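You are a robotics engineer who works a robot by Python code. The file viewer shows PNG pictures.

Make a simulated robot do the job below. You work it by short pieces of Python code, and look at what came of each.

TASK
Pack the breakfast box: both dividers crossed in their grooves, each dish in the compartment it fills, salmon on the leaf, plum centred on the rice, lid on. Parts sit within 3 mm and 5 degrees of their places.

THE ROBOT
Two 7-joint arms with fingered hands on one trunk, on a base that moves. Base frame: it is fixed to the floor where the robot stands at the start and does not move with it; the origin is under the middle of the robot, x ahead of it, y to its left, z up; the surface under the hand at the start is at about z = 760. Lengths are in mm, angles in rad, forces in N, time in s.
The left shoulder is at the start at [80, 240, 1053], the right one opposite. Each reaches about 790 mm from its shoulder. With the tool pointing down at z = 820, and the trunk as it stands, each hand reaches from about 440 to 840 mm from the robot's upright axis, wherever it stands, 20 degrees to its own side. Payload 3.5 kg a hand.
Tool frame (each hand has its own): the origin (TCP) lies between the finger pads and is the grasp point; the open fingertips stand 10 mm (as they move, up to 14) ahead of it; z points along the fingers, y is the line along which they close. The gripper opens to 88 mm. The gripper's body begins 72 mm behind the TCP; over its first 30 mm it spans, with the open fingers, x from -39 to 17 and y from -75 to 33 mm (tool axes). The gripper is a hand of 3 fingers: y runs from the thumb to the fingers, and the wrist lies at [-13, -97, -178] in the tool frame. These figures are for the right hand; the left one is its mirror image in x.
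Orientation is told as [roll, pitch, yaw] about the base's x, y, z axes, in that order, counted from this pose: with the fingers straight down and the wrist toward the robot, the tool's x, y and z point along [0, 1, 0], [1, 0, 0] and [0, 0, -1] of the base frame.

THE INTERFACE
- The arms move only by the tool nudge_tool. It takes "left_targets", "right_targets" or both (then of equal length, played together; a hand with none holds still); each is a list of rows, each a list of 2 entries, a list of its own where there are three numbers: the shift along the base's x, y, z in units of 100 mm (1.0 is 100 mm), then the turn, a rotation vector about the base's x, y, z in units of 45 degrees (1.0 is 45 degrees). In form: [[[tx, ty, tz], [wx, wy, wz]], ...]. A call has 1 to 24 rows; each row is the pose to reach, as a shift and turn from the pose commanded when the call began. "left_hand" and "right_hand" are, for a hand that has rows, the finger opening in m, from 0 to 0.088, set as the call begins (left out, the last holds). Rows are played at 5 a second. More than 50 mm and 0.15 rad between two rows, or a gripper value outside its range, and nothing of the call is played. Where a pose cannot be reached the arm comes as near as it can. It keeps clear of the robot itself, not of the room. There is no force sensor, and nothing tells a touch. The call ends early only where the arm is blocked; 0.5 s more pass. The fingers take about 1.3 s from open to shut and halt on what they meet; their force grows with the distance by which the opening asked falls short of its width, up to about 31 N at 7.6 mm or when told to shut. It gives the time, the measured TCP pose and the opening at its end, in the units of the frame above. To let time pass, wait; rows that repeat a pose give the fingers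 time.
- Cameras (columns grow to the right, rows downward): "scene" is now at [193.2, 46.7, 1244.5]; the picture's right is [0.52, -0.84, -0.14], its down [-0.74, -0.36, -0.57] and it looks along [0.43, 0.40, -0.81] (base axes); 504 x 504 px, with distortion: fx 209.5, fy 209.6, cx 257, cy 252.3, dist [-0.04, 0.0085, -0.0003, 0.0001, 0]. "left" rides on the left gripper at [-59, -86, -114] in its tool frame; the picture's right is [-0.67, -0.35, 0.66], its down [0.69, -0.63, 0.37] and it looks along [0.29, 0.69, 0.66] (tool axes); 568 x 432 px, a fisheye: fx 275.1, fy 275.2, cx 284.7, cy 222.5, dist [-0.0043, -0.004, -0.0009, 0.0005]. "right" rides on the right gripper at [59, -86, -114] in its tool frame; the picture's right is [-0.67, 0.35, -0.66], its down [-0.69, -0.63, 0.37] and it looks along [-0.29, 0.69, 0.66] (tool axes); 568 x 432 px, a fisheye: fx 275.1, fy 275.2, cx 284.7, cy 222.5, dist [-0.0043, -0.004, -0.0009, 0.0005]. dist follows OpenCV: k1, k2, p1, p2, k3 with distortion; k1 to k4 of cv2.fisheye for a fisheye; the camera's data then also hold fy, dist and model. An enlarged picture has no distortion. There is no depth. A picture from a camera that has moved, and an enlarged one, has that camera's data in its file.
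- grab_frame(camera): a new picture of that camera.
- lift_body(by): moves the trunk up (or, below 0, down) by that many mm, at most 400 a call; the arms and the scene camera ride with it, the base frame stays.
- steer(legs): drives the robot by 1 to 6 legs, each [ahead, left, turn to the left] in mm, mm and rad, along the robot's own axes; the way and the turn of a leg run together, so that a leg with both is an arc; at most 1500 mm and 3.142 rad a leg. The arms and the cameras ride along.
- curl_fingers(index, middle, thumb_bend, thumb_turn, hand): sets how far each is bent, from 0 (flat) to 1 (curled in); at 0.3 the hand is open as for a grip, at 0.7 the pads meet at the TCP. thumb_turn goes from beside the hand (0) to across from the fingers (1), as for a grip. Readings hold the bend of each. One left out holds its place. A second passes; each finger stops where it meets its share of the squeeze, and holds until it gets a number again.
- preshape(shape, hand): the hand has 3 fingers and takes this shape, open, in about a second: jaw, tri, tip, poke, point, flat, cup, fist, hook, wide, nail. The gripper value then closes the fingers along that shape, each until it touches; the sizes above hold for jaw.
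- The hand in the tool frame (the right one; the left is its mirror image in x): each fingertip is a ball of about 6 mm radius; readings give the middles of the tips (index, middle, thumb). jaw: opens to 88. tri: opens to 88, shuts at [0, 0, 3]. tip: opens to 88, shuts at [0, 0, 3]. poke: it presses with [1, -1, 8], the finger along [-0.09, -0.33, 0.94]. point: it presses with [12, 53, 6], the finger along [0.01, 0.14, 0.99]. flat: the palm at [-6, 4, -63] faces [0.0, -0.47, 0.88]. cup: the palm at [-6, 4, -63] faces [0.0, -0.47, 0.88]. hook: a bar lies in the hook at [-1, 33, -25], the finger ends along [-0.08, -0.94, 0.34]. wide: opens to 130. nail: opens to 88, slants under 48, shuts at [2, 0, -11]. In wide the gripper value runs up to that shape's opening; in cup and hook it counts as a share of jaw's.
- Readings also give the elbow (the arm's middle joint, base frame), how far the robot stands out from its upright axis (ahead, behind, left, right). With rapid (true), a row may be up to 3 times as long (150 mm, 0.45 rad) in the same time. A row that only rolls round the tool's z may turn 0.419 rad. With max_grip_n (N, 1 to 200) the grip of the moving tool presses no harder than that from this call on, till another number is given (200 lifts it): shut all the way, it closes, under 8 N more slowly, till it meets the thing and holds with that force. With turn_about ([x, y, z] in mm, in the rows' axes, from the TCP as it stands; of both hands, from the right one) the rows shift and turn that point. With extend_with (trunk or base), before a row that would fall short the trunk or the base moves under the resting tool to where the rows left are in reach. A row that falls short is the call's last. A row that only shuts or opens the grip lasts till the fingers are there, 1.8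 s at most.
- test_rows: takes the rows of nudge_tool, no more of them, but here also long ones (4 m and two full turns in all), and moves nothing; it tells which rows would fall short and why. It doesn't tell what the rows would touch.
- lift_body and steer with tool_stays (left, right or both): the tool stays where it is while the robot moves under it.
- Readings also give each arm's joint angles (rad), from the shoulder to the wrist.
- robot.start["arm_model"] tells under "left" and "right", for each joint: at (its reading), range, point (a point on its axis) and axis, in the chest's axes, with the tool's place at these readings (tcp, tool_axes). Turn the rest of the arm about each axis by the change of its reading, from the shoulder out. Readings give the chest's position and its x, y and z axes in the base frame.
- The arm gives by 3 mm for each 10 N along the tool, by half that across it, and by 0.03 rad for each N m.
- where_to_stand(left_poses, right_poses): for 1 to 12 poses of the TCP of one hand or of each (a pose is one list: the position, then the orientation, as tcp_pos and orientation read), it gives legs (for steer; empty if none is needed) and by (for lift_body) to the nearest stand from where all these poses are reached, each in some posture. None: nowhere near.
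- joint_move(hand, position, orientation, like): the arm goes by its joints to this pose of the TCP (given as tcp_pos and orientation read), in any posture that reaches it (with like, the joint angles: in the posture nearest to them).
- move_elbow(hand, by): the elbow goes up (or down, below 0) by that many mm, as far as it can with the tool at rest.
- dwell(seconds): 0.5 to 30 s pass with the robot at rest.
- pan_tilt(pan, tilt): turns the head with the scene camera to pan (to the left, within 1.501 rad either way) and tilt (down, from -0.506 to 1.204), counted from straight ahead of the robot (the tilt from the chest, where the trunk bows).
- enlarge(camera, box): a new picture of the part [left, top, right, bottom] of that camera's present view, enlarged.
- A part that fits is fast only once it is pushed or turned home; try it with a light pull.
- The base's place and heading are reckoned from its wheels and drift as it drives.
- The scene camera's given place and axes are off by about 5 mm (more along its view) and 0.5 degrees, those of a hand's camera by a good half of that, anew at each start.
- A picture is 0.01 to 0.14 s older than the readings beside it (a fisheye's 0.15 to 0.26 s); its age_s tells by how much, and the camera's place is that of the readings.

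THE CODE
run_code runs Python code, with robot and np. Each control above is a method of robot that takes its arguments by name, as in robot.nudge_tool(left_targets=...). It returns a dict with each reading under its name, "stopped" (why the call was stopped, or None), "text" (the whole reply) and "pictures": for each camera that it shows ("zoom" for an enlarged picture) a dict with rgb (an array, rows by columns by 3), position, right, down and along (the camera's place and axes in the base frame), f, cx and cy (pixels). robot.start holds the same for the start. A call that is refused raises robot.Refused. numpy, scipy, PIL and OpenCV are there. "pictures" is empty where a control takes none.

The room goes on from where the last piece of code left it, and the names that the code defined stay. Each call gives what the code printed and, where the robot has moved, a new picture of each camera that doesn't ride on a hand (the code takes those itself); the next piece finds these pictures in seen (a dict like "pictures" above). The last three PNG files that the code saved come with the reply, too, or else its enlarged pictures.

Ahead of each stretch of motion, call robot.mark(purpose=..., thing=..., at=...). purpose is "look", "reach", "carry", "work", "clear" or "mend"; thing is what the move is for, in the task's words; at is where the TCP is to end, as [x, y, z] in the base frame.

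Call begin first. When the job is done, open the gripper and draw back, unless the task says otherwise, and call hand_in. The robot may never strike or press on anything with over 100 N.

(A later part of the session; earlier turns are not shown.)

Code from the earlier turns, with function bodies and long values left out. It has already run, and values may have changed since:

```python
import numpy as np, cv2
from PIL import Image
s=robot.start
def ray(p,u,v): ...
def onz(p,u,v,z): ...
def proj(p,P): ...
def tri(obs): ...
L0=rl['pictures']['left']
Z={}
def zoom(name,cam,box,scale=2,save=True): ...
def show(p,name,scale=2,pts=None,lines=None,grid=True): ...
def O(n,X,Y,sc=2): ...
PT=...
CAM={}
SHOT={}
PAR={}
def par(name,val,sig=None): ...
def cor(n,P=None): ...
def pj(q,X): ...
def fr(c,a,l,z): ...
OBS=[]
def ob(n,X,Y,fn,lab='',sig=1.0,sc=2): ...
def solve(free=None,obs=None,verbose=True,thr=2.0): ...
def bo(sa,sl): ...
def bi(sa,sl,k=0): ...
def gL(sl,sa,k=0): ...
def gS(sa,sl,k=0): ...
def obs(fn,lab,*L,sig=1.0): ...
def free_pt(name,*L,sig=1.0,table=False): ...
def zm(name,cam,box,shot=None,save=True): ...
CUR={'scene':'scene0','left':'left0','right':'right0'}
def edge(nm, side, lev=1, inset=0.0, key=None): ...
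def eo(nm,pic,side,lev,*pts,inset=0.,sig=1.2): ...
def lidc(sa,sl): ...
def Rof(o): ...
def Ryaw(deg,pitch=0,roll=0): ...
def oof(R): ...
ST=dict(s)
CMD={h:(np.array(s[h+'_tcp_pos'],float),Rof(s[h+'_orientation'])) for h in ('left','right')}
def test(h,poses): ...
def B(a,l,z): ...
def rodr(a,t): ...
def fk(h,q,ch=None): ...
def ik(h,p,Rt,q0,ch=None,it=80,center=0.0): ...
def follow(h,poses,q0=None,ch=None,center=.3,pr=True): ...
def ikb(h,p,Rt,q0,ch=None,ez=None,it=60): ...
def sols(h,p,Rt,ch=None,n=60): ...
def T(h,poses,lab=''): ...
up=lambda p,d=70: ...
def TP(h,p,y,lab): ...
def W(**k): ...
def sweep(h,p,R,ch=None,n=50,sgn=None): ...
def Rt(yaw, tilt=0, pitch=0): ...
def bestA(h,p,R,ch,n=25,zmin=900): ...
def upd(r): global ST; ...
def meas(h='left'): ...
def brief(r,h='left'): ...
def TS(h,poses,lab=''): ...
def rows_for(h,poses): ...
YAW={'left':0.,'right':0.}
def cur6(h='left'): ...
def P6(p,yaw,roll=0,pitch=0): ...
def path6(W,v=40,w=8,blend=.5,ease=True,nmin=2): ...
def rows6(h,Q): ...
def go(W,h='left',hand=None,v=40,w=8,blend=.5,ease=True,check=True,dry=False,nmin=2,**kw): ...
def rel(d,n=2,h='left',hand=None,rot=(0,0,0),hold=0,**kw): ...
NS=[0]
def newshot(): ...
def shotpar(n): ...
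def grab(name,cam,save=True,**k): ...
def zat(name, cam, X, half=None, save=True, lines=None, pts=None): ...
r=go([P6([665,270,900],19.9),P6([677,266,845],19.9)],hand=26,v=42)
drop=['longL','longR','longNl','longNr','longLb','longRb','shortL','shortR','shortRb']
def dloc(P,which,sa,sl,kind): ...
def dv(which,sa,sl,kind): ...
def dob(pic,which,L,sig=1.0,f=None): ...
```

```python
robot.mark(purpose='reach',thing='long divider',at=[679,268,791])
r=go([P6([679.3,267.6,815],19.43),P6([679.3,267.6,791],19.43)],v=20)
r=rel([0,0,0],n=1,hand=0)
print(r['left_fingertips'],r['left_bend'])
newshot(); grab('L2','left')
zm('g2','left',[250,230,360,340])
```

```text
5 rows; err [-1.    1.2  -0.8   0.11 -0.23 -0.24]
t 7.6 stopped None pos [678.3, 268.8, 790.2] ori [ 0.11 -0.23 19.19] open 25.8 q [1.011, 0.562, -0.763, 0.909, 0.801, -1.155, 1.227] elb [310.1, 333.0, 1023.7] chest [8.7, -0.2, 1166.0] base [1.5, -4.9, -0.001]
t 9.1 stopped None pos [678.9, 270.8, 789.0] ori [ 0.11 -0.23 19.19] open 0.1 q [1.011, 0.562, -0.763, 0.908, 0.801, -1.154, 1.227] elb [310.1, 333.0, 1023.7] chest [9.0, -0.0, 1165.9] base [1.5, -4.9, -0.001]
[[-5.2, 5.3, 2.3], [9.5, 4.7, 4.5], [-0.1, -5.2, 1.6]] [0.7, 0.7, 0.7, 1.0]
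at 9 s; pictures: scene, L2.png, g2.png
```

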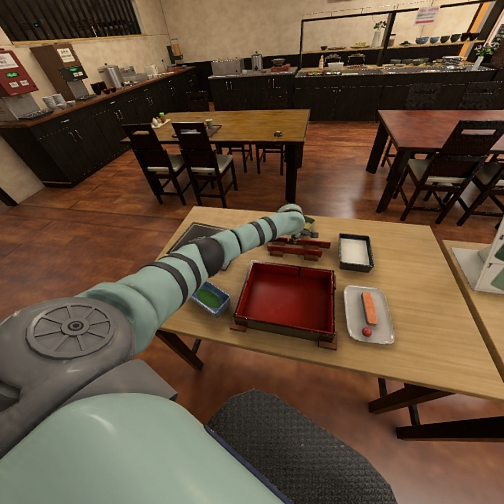

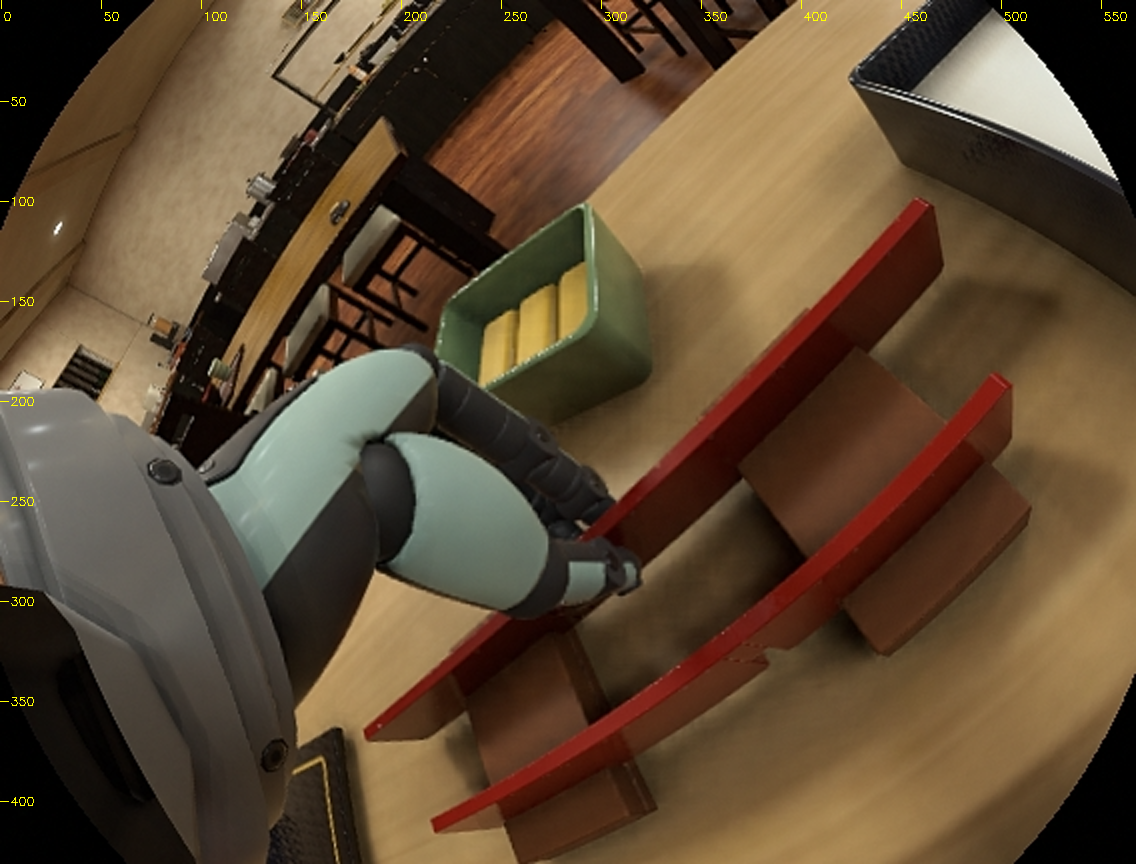

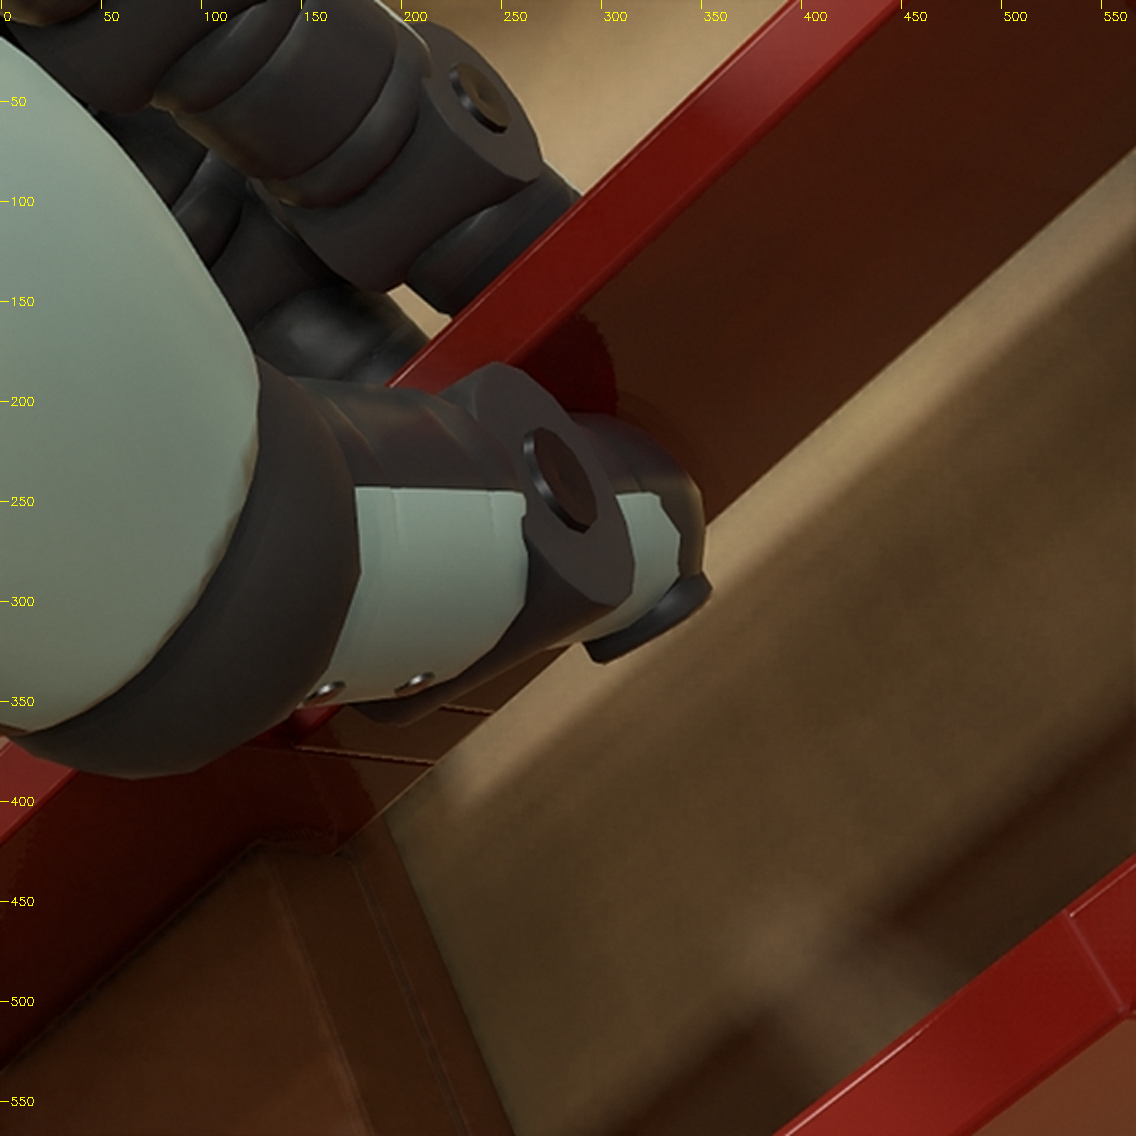

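```python
def dlines(fn,which):
    L=[]
    for sa in (1,-1):
        L.append([fn(which,sa,sl,k)(PAR) for sl,k in ((1,'top'),(-1,'top'),(-1,'et'),(-1,'eb'),(-1,'bot'),(1,'bot'),(1,'eb'),(1,'et'),(1,'top'))])
    return L
def tips(h='left'):
    p,R=meas(h); return np.array(ST[h+'_fingertips'])@R.T+p
def ring(c,n_,r=6):
    o=cor(n_)['position']; d=(c-o)/np.linalg.norm(c-o); a=np.cross(d,[0,0,1.]); a/=np.linalg.norm(a); b=np.cross(d,a)
    return [c+r*(np.cos(t)*a+np.sin(t)*b) for t in np.linspace(0,2*np.pi,17)]
L=dlines(dv,'L')+dlines(dv,'S')
show(cor('g2'),'g2',2,lines=L+[ring(c,'g2') for c in tips()])
show(cor('L2'),'L2',2,lines=L)
zat('s2','scene',[[679,268,800]],half=42,lines=None)
print(Z['L2']['position'],meas()[0]+meas()[1]@[-59,-86,-114])
```

```text
[616.2 185.4 903.2] [616.72 186.44 902.54]
at 9 s; pictures: g2.png, L2.png, s2.png
```

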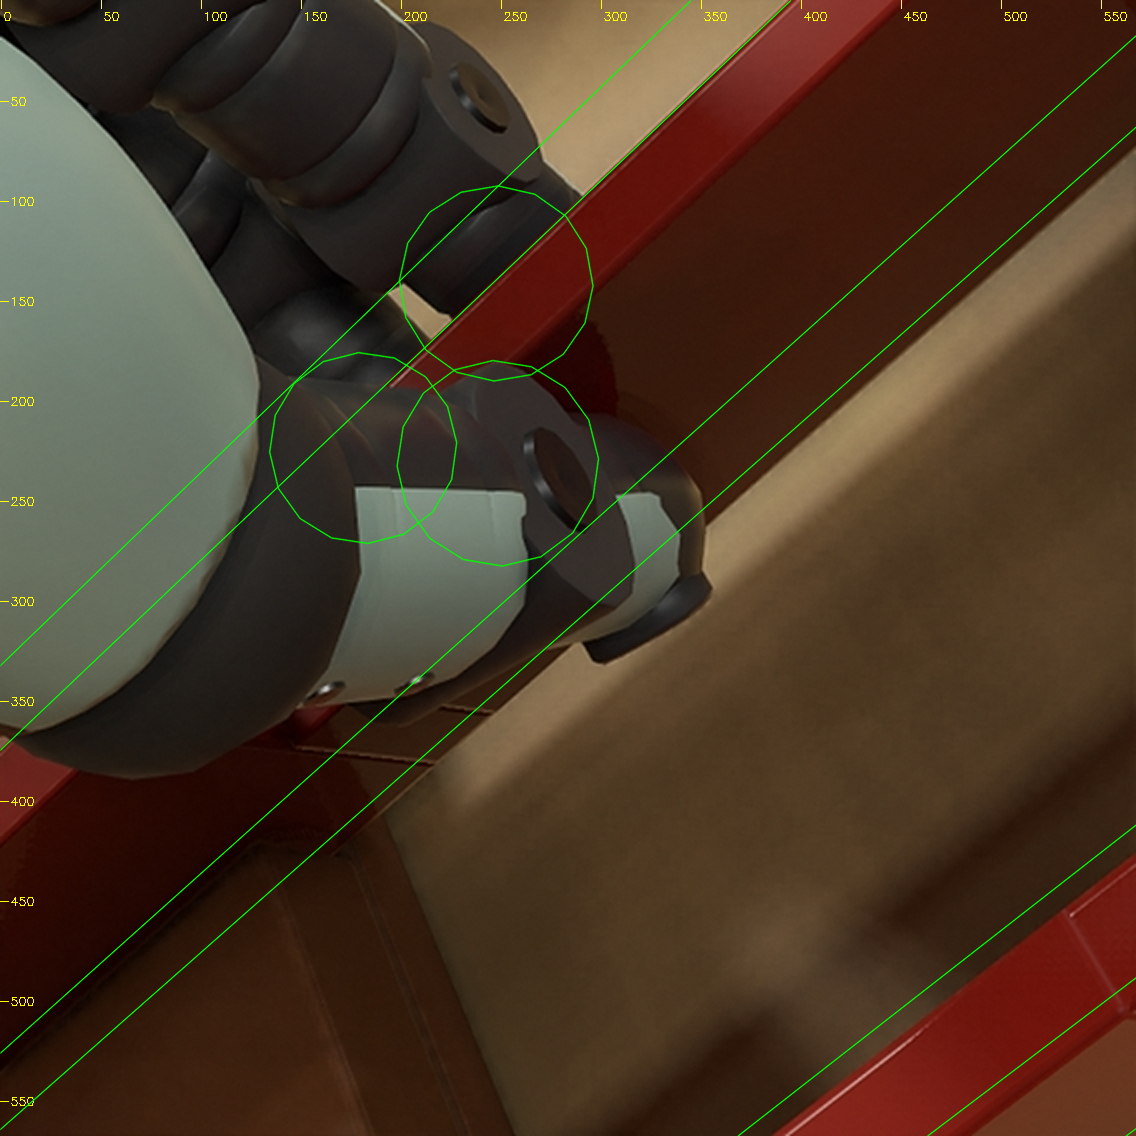

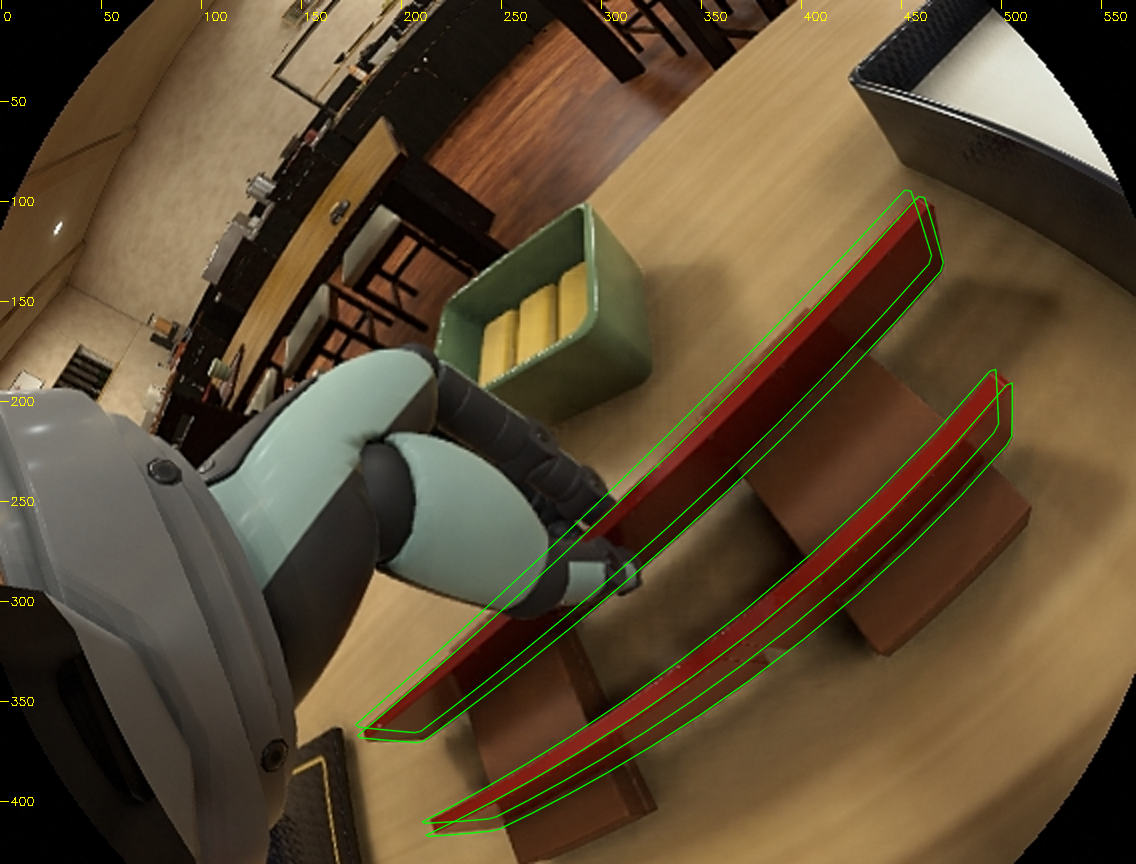

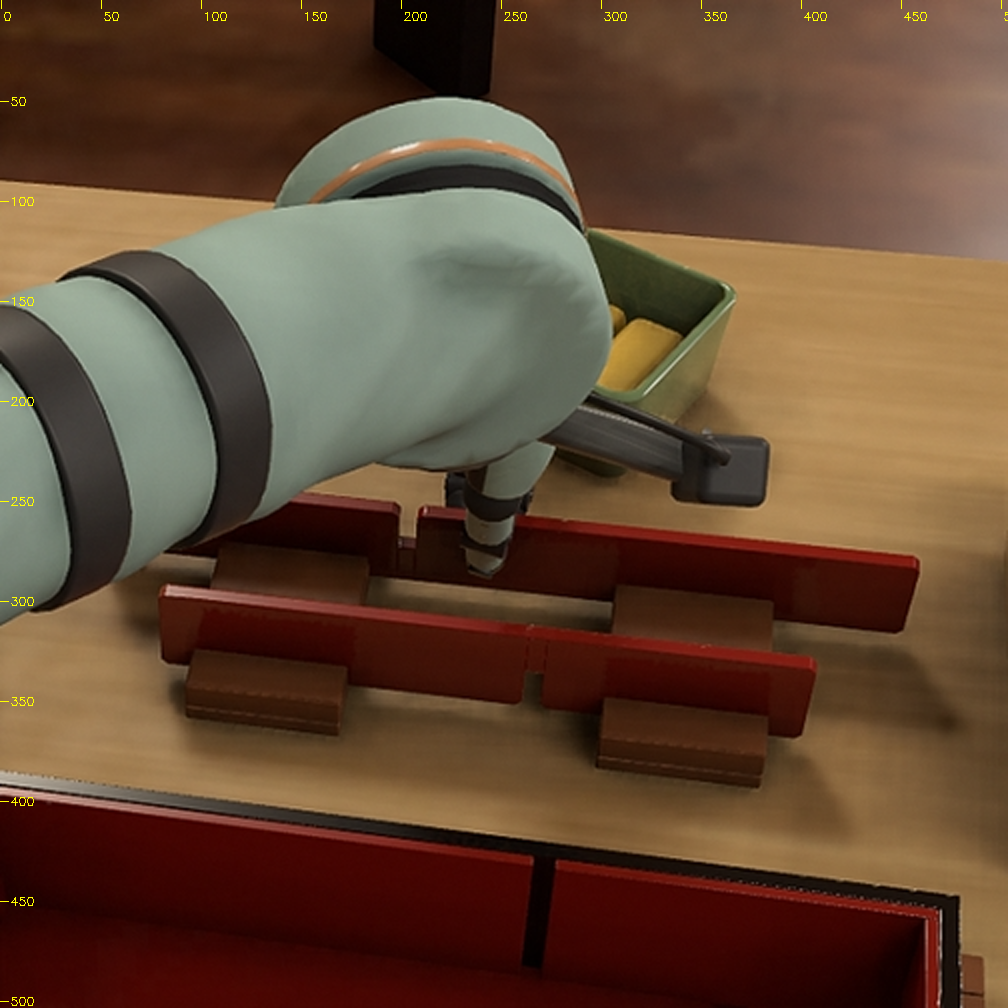

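```python
def tips_in(n_,ft,camname='left'):
    # tool pose implied by the picture's own nominal camera pose
    p=Z[n_]; Rc=np.stack([p['right'],p['down'],p['along']],1)
    Rtool=Rc@RCT.T; t=np.array(p['position'])-Rtool@PCT
    return np.array(ft)@Rtool.T+t
p0=np.array(s['left_tcp_pos']); Rr=Rof(s['left_orientation'])
RCT=Rr.T@np.stack([L0['right'],L0['down'],L0['along']],1); PCT=Rr.T@(np.array(L0['position'])-p0)
print(RCT.T,PCT)
p1,R1=meas(); print((R1.T@np.stack([Z['L2']['right'],Z['L2']['down'],Z['L2']['along']],1)).T, R1.T@(Z['L2']['position']-p1))
PCT=np.array([-59,-86,-114.])
show(cor('hand_l'),'hand_l',2,lines=[ring(c,'hand_l') for c in tips_in('hand_l',s['left_fingertips'])])
c=cor('L1'); show(c,'L1',4,lines=[ring(x,'L1') for x in tips_in('L1',[[-4.8, 19.1, 2.1], [9.0, 18.9, 3.7], [-0.3, -20.4, 2.6]])])
Image.open('L1.png').crop((900,750,1500,1400)).resize((900,975)).save('L1.png')
```

```text
[[-0.67 -0.35  0.66]
 [ 0.69 -0.63  0.37]
 [ 0.29  0.69  0.66]] [ -58.08  -86.3  -115.46]
[[-0.67 -0.35  0.65]
 [ 0.68 -0.63  0.37]
 [ 0.28  0.69  0.66]] [ -59.81  -86.83 -114.67]
at 9 s; pictures: hand_l.png, L1.png
```

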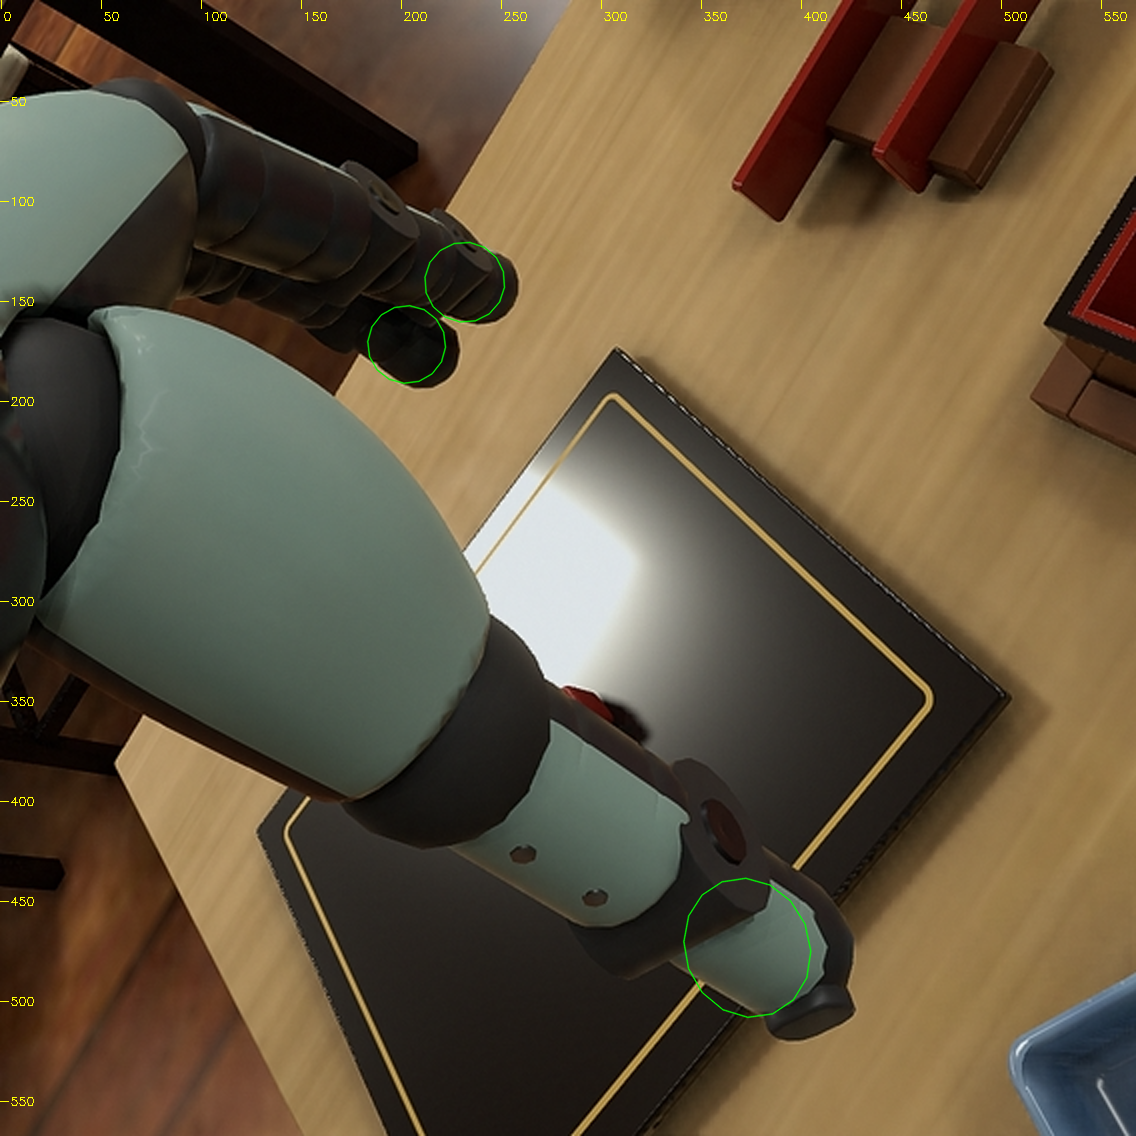

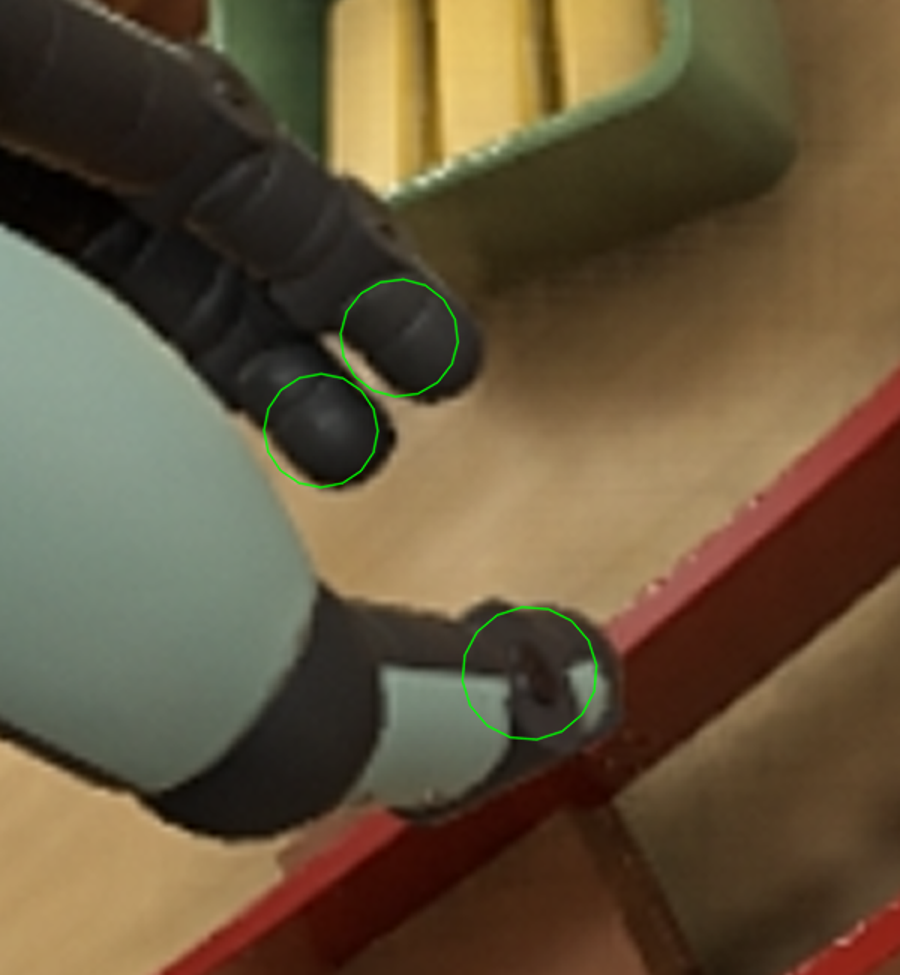

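```python
zm('d2_R','left',[470,165,540,275],save=False); zm('d2_L','left',[205,385,275,432],save=False)
robot.mark(purpose='carry',thing='long divider',at=B(18,0,791).tolist())
c=cur6(); yb=np.degrees(PAR['box'][2])
r=go([P6([c[0],c[1],862],c[5]),P6(B(18,0,866),yb-180),P6(B(18,0,853),yb-180)],v=30,w=11,blend=[(.35,.06),(.06,.5)])
print(r['left_fingertips'])
newshot(); grab('L3','left')
show(Z['d2_R'],'d2_R'); show(Z['d2_L'],'d2_L')
```

```text
21 rows; err [-1.14 -2.86  0.4   0.17 -0.23  0.04]
t 13.7 stopped None pos [454.5, 186.0, 853.4] ori [   0.17   -0.23 -160.54] open 0.1 q [1.063, 0.71, -0.899, 1.292, 2.615, -2.382, -1.143] elb [313.9, 371.7, 1052.7] chest [8.6, 0.1, 1166.1] base [1.5, -4.9, -0.001]
[[-5.2, 5.3, 2.3], [9.4, 3.7, 4.4], [-0.1, -5.2, 1.6]]
at 14 s; pictures: scene, L3.png, d2_R.png, d2_L.png
```

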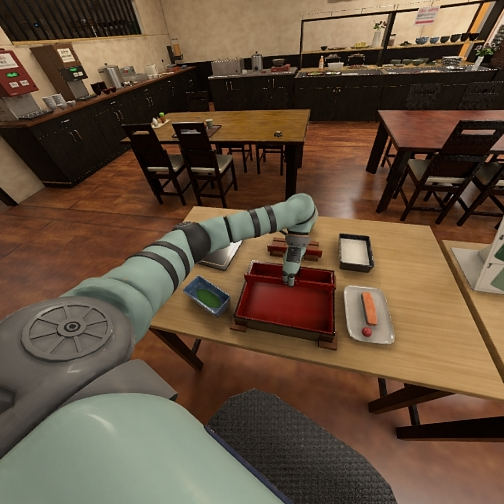

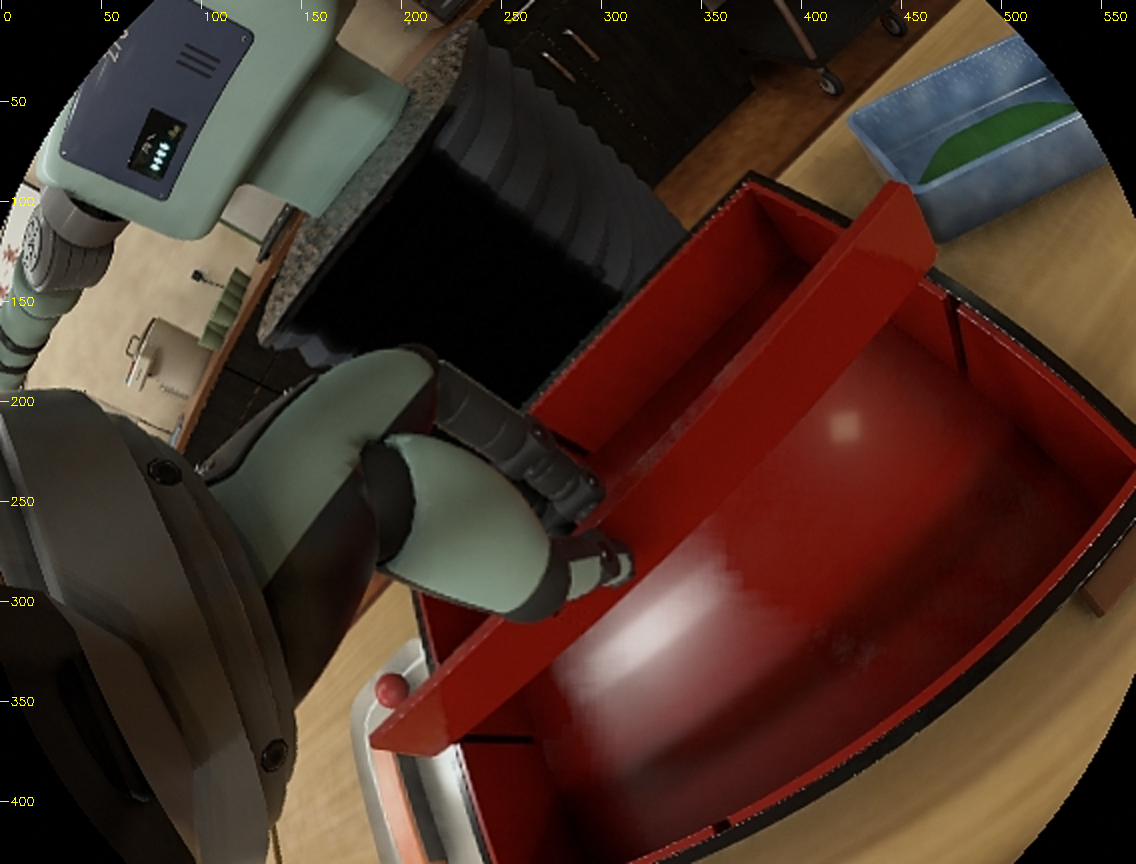

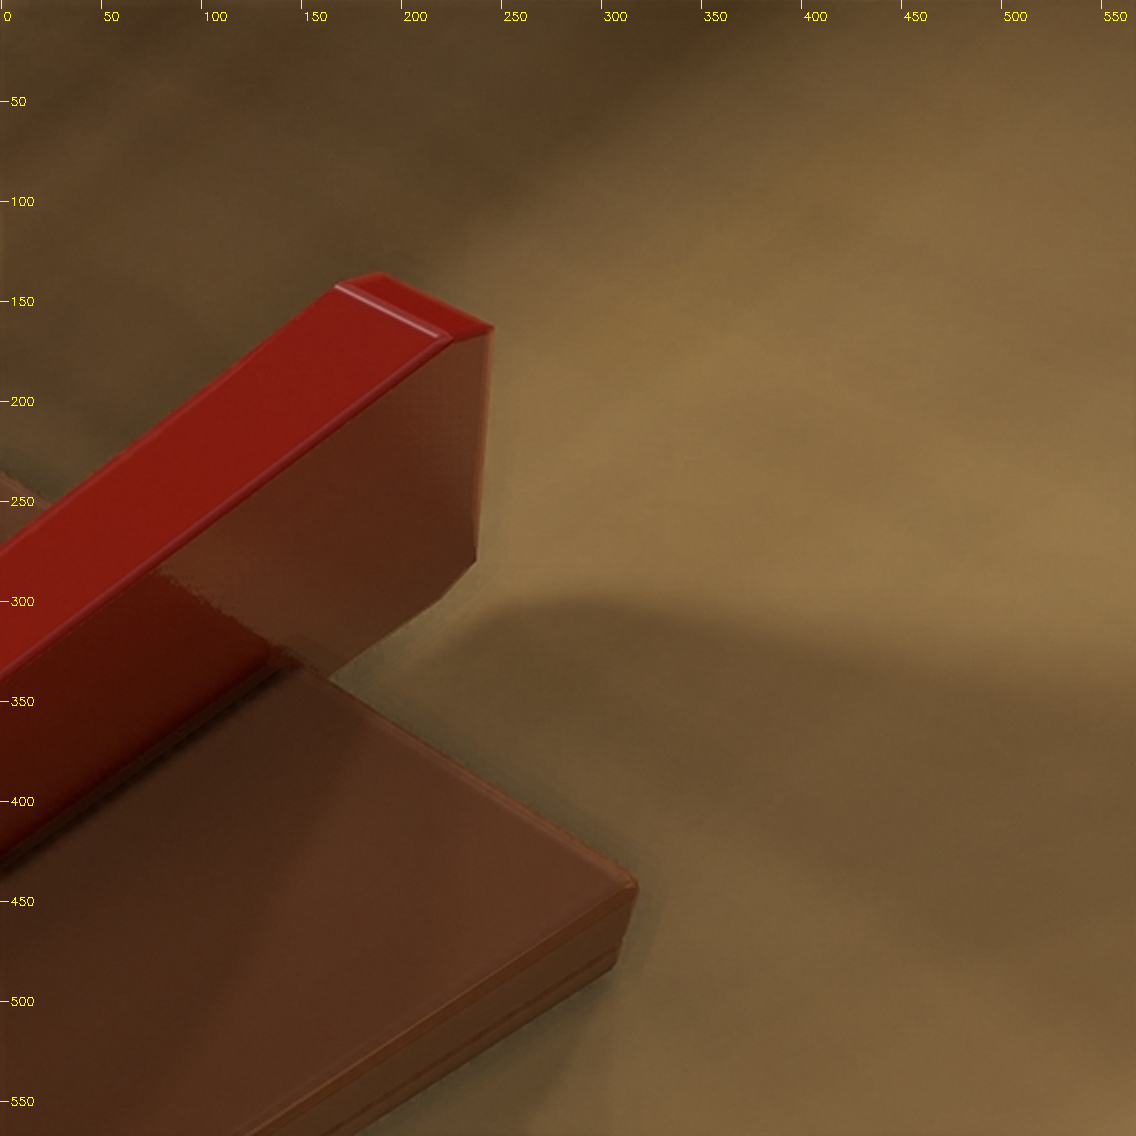

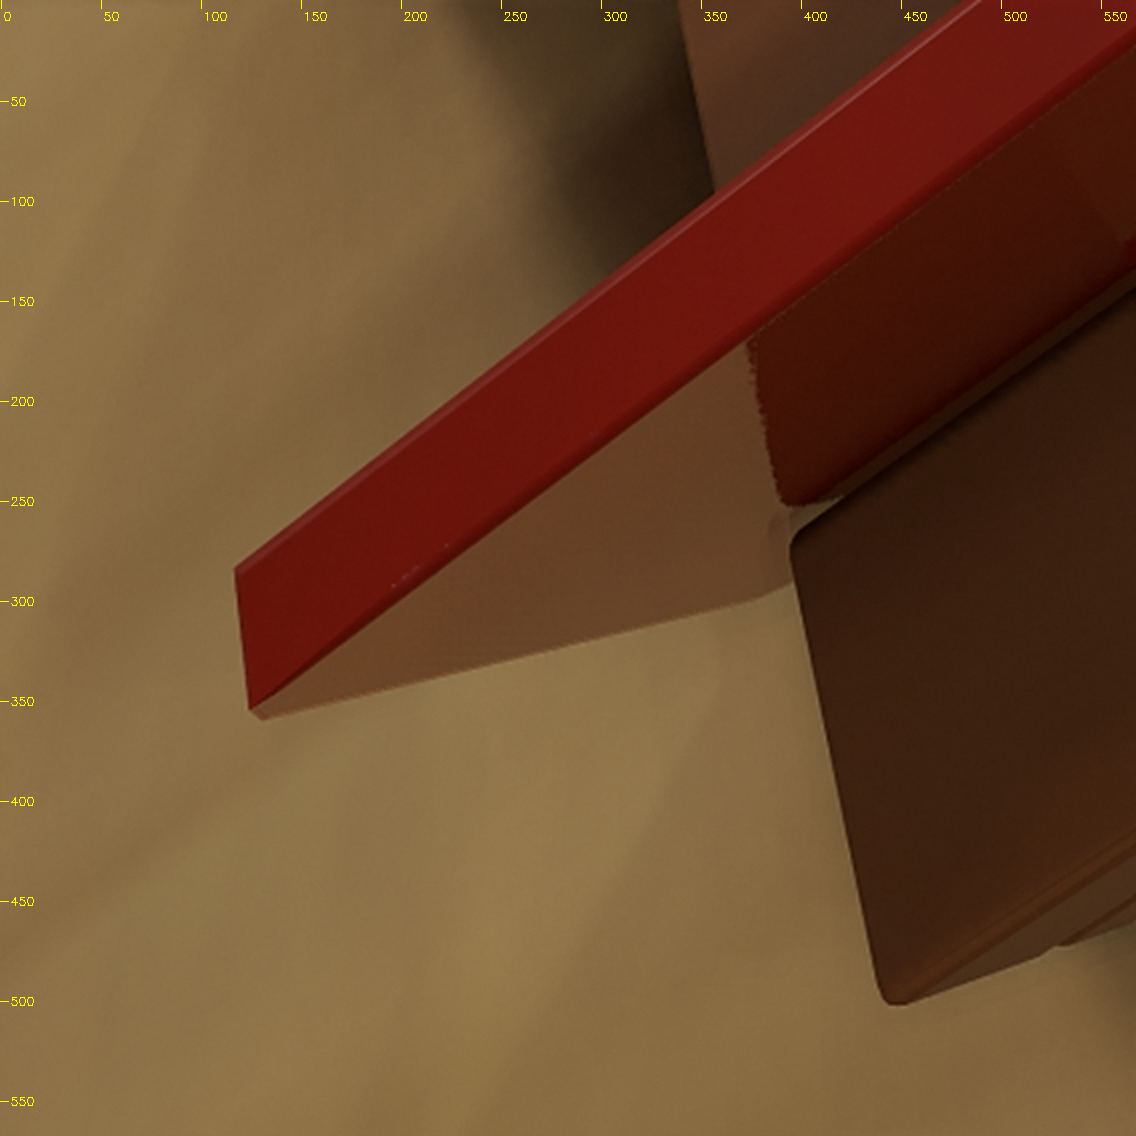

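```python
dob('d2_R','S',[(1,-1,'top',336,285),(-1,-1,'top',450,342),(1,-1,'et',383,272),(-1,-1,'et',494,328),(-1,-1,'eb',476,561),(-1,-1,'bot',441,600)],sig=1.5)
dob('d2_L','S',[(1,1,'top',235,570),(-1,1,'top',249,710),(-1,1,'et',261,719),(-1,1,'eb',755,598)],sig=1.5)
obs(lambda P:np.array([*P['pt_blockbot'],P['zt'][0]]),'blockbot',('d2_R',614,967),sig=3)
zm('h3_A','left',[365,78,495,198])
zm('h3_B','left',[175,305,285,415])
zat('h3_S','scene',[B(18,135,850),B(18,-135,850),B(-108,137,817),B(-108,-137,817)])
```

```text
at 14 s; pictures: h3_A.png, h3_B.png, h3_S.png
```

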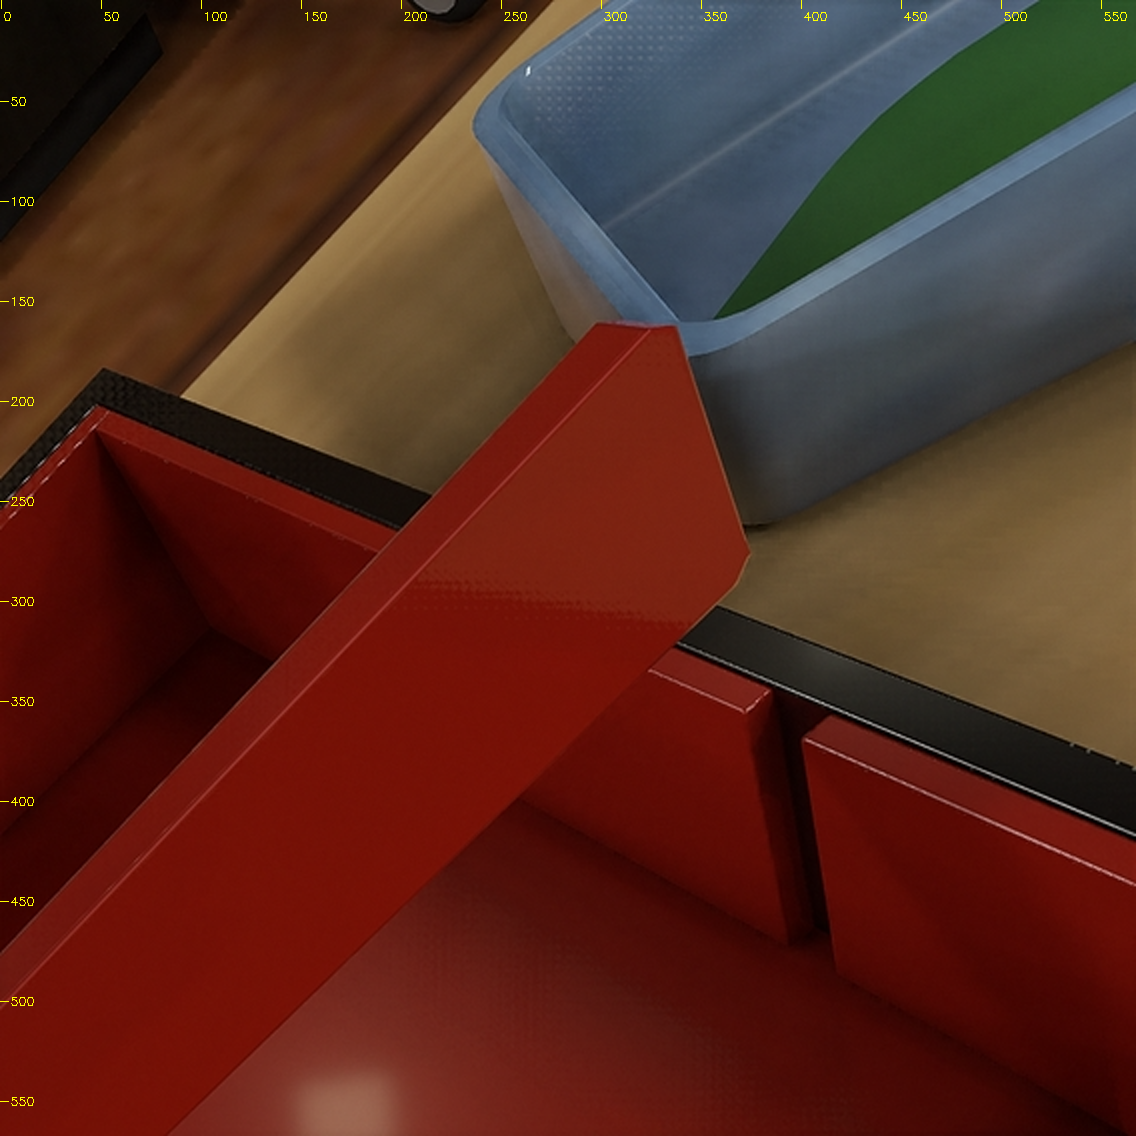

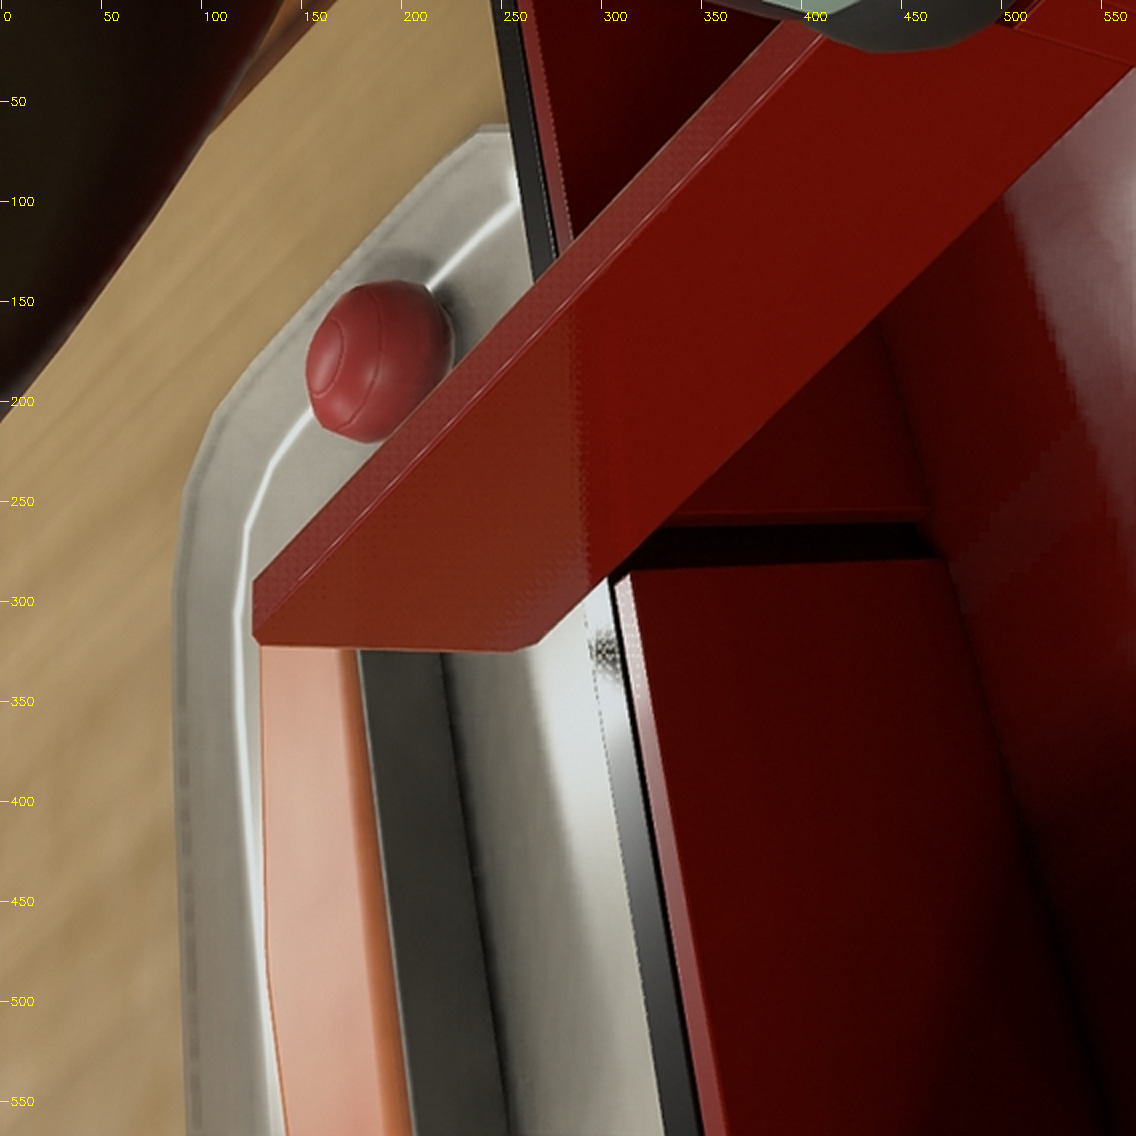

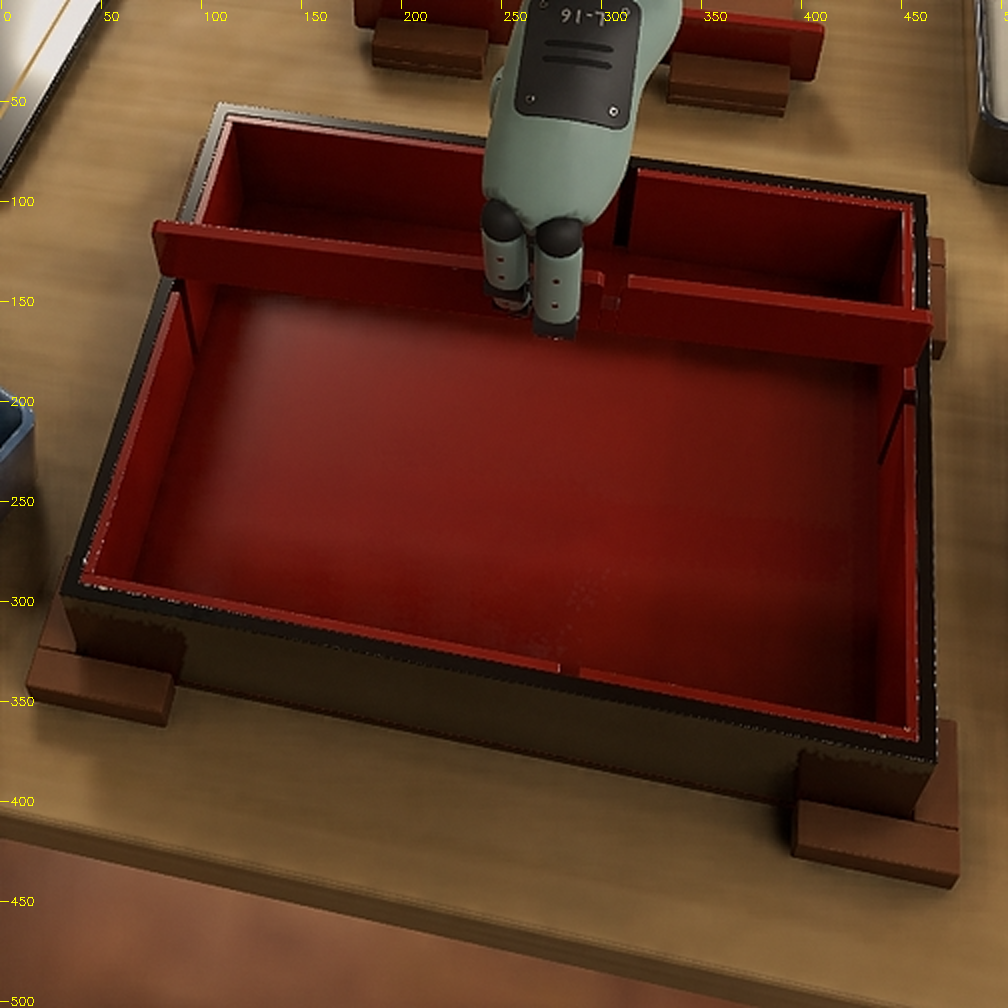

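```python
zat('h3_S2','scene',[B(18,135,850),B(18,-135,850)],half=46)
zm('h3_C','left',[325,385,395,432])
zm('h3_D','left',[535,200,568,270])
```

```text
at 14 s; pictures: h3_S2.png, h3_C.png, h3_D.png
```

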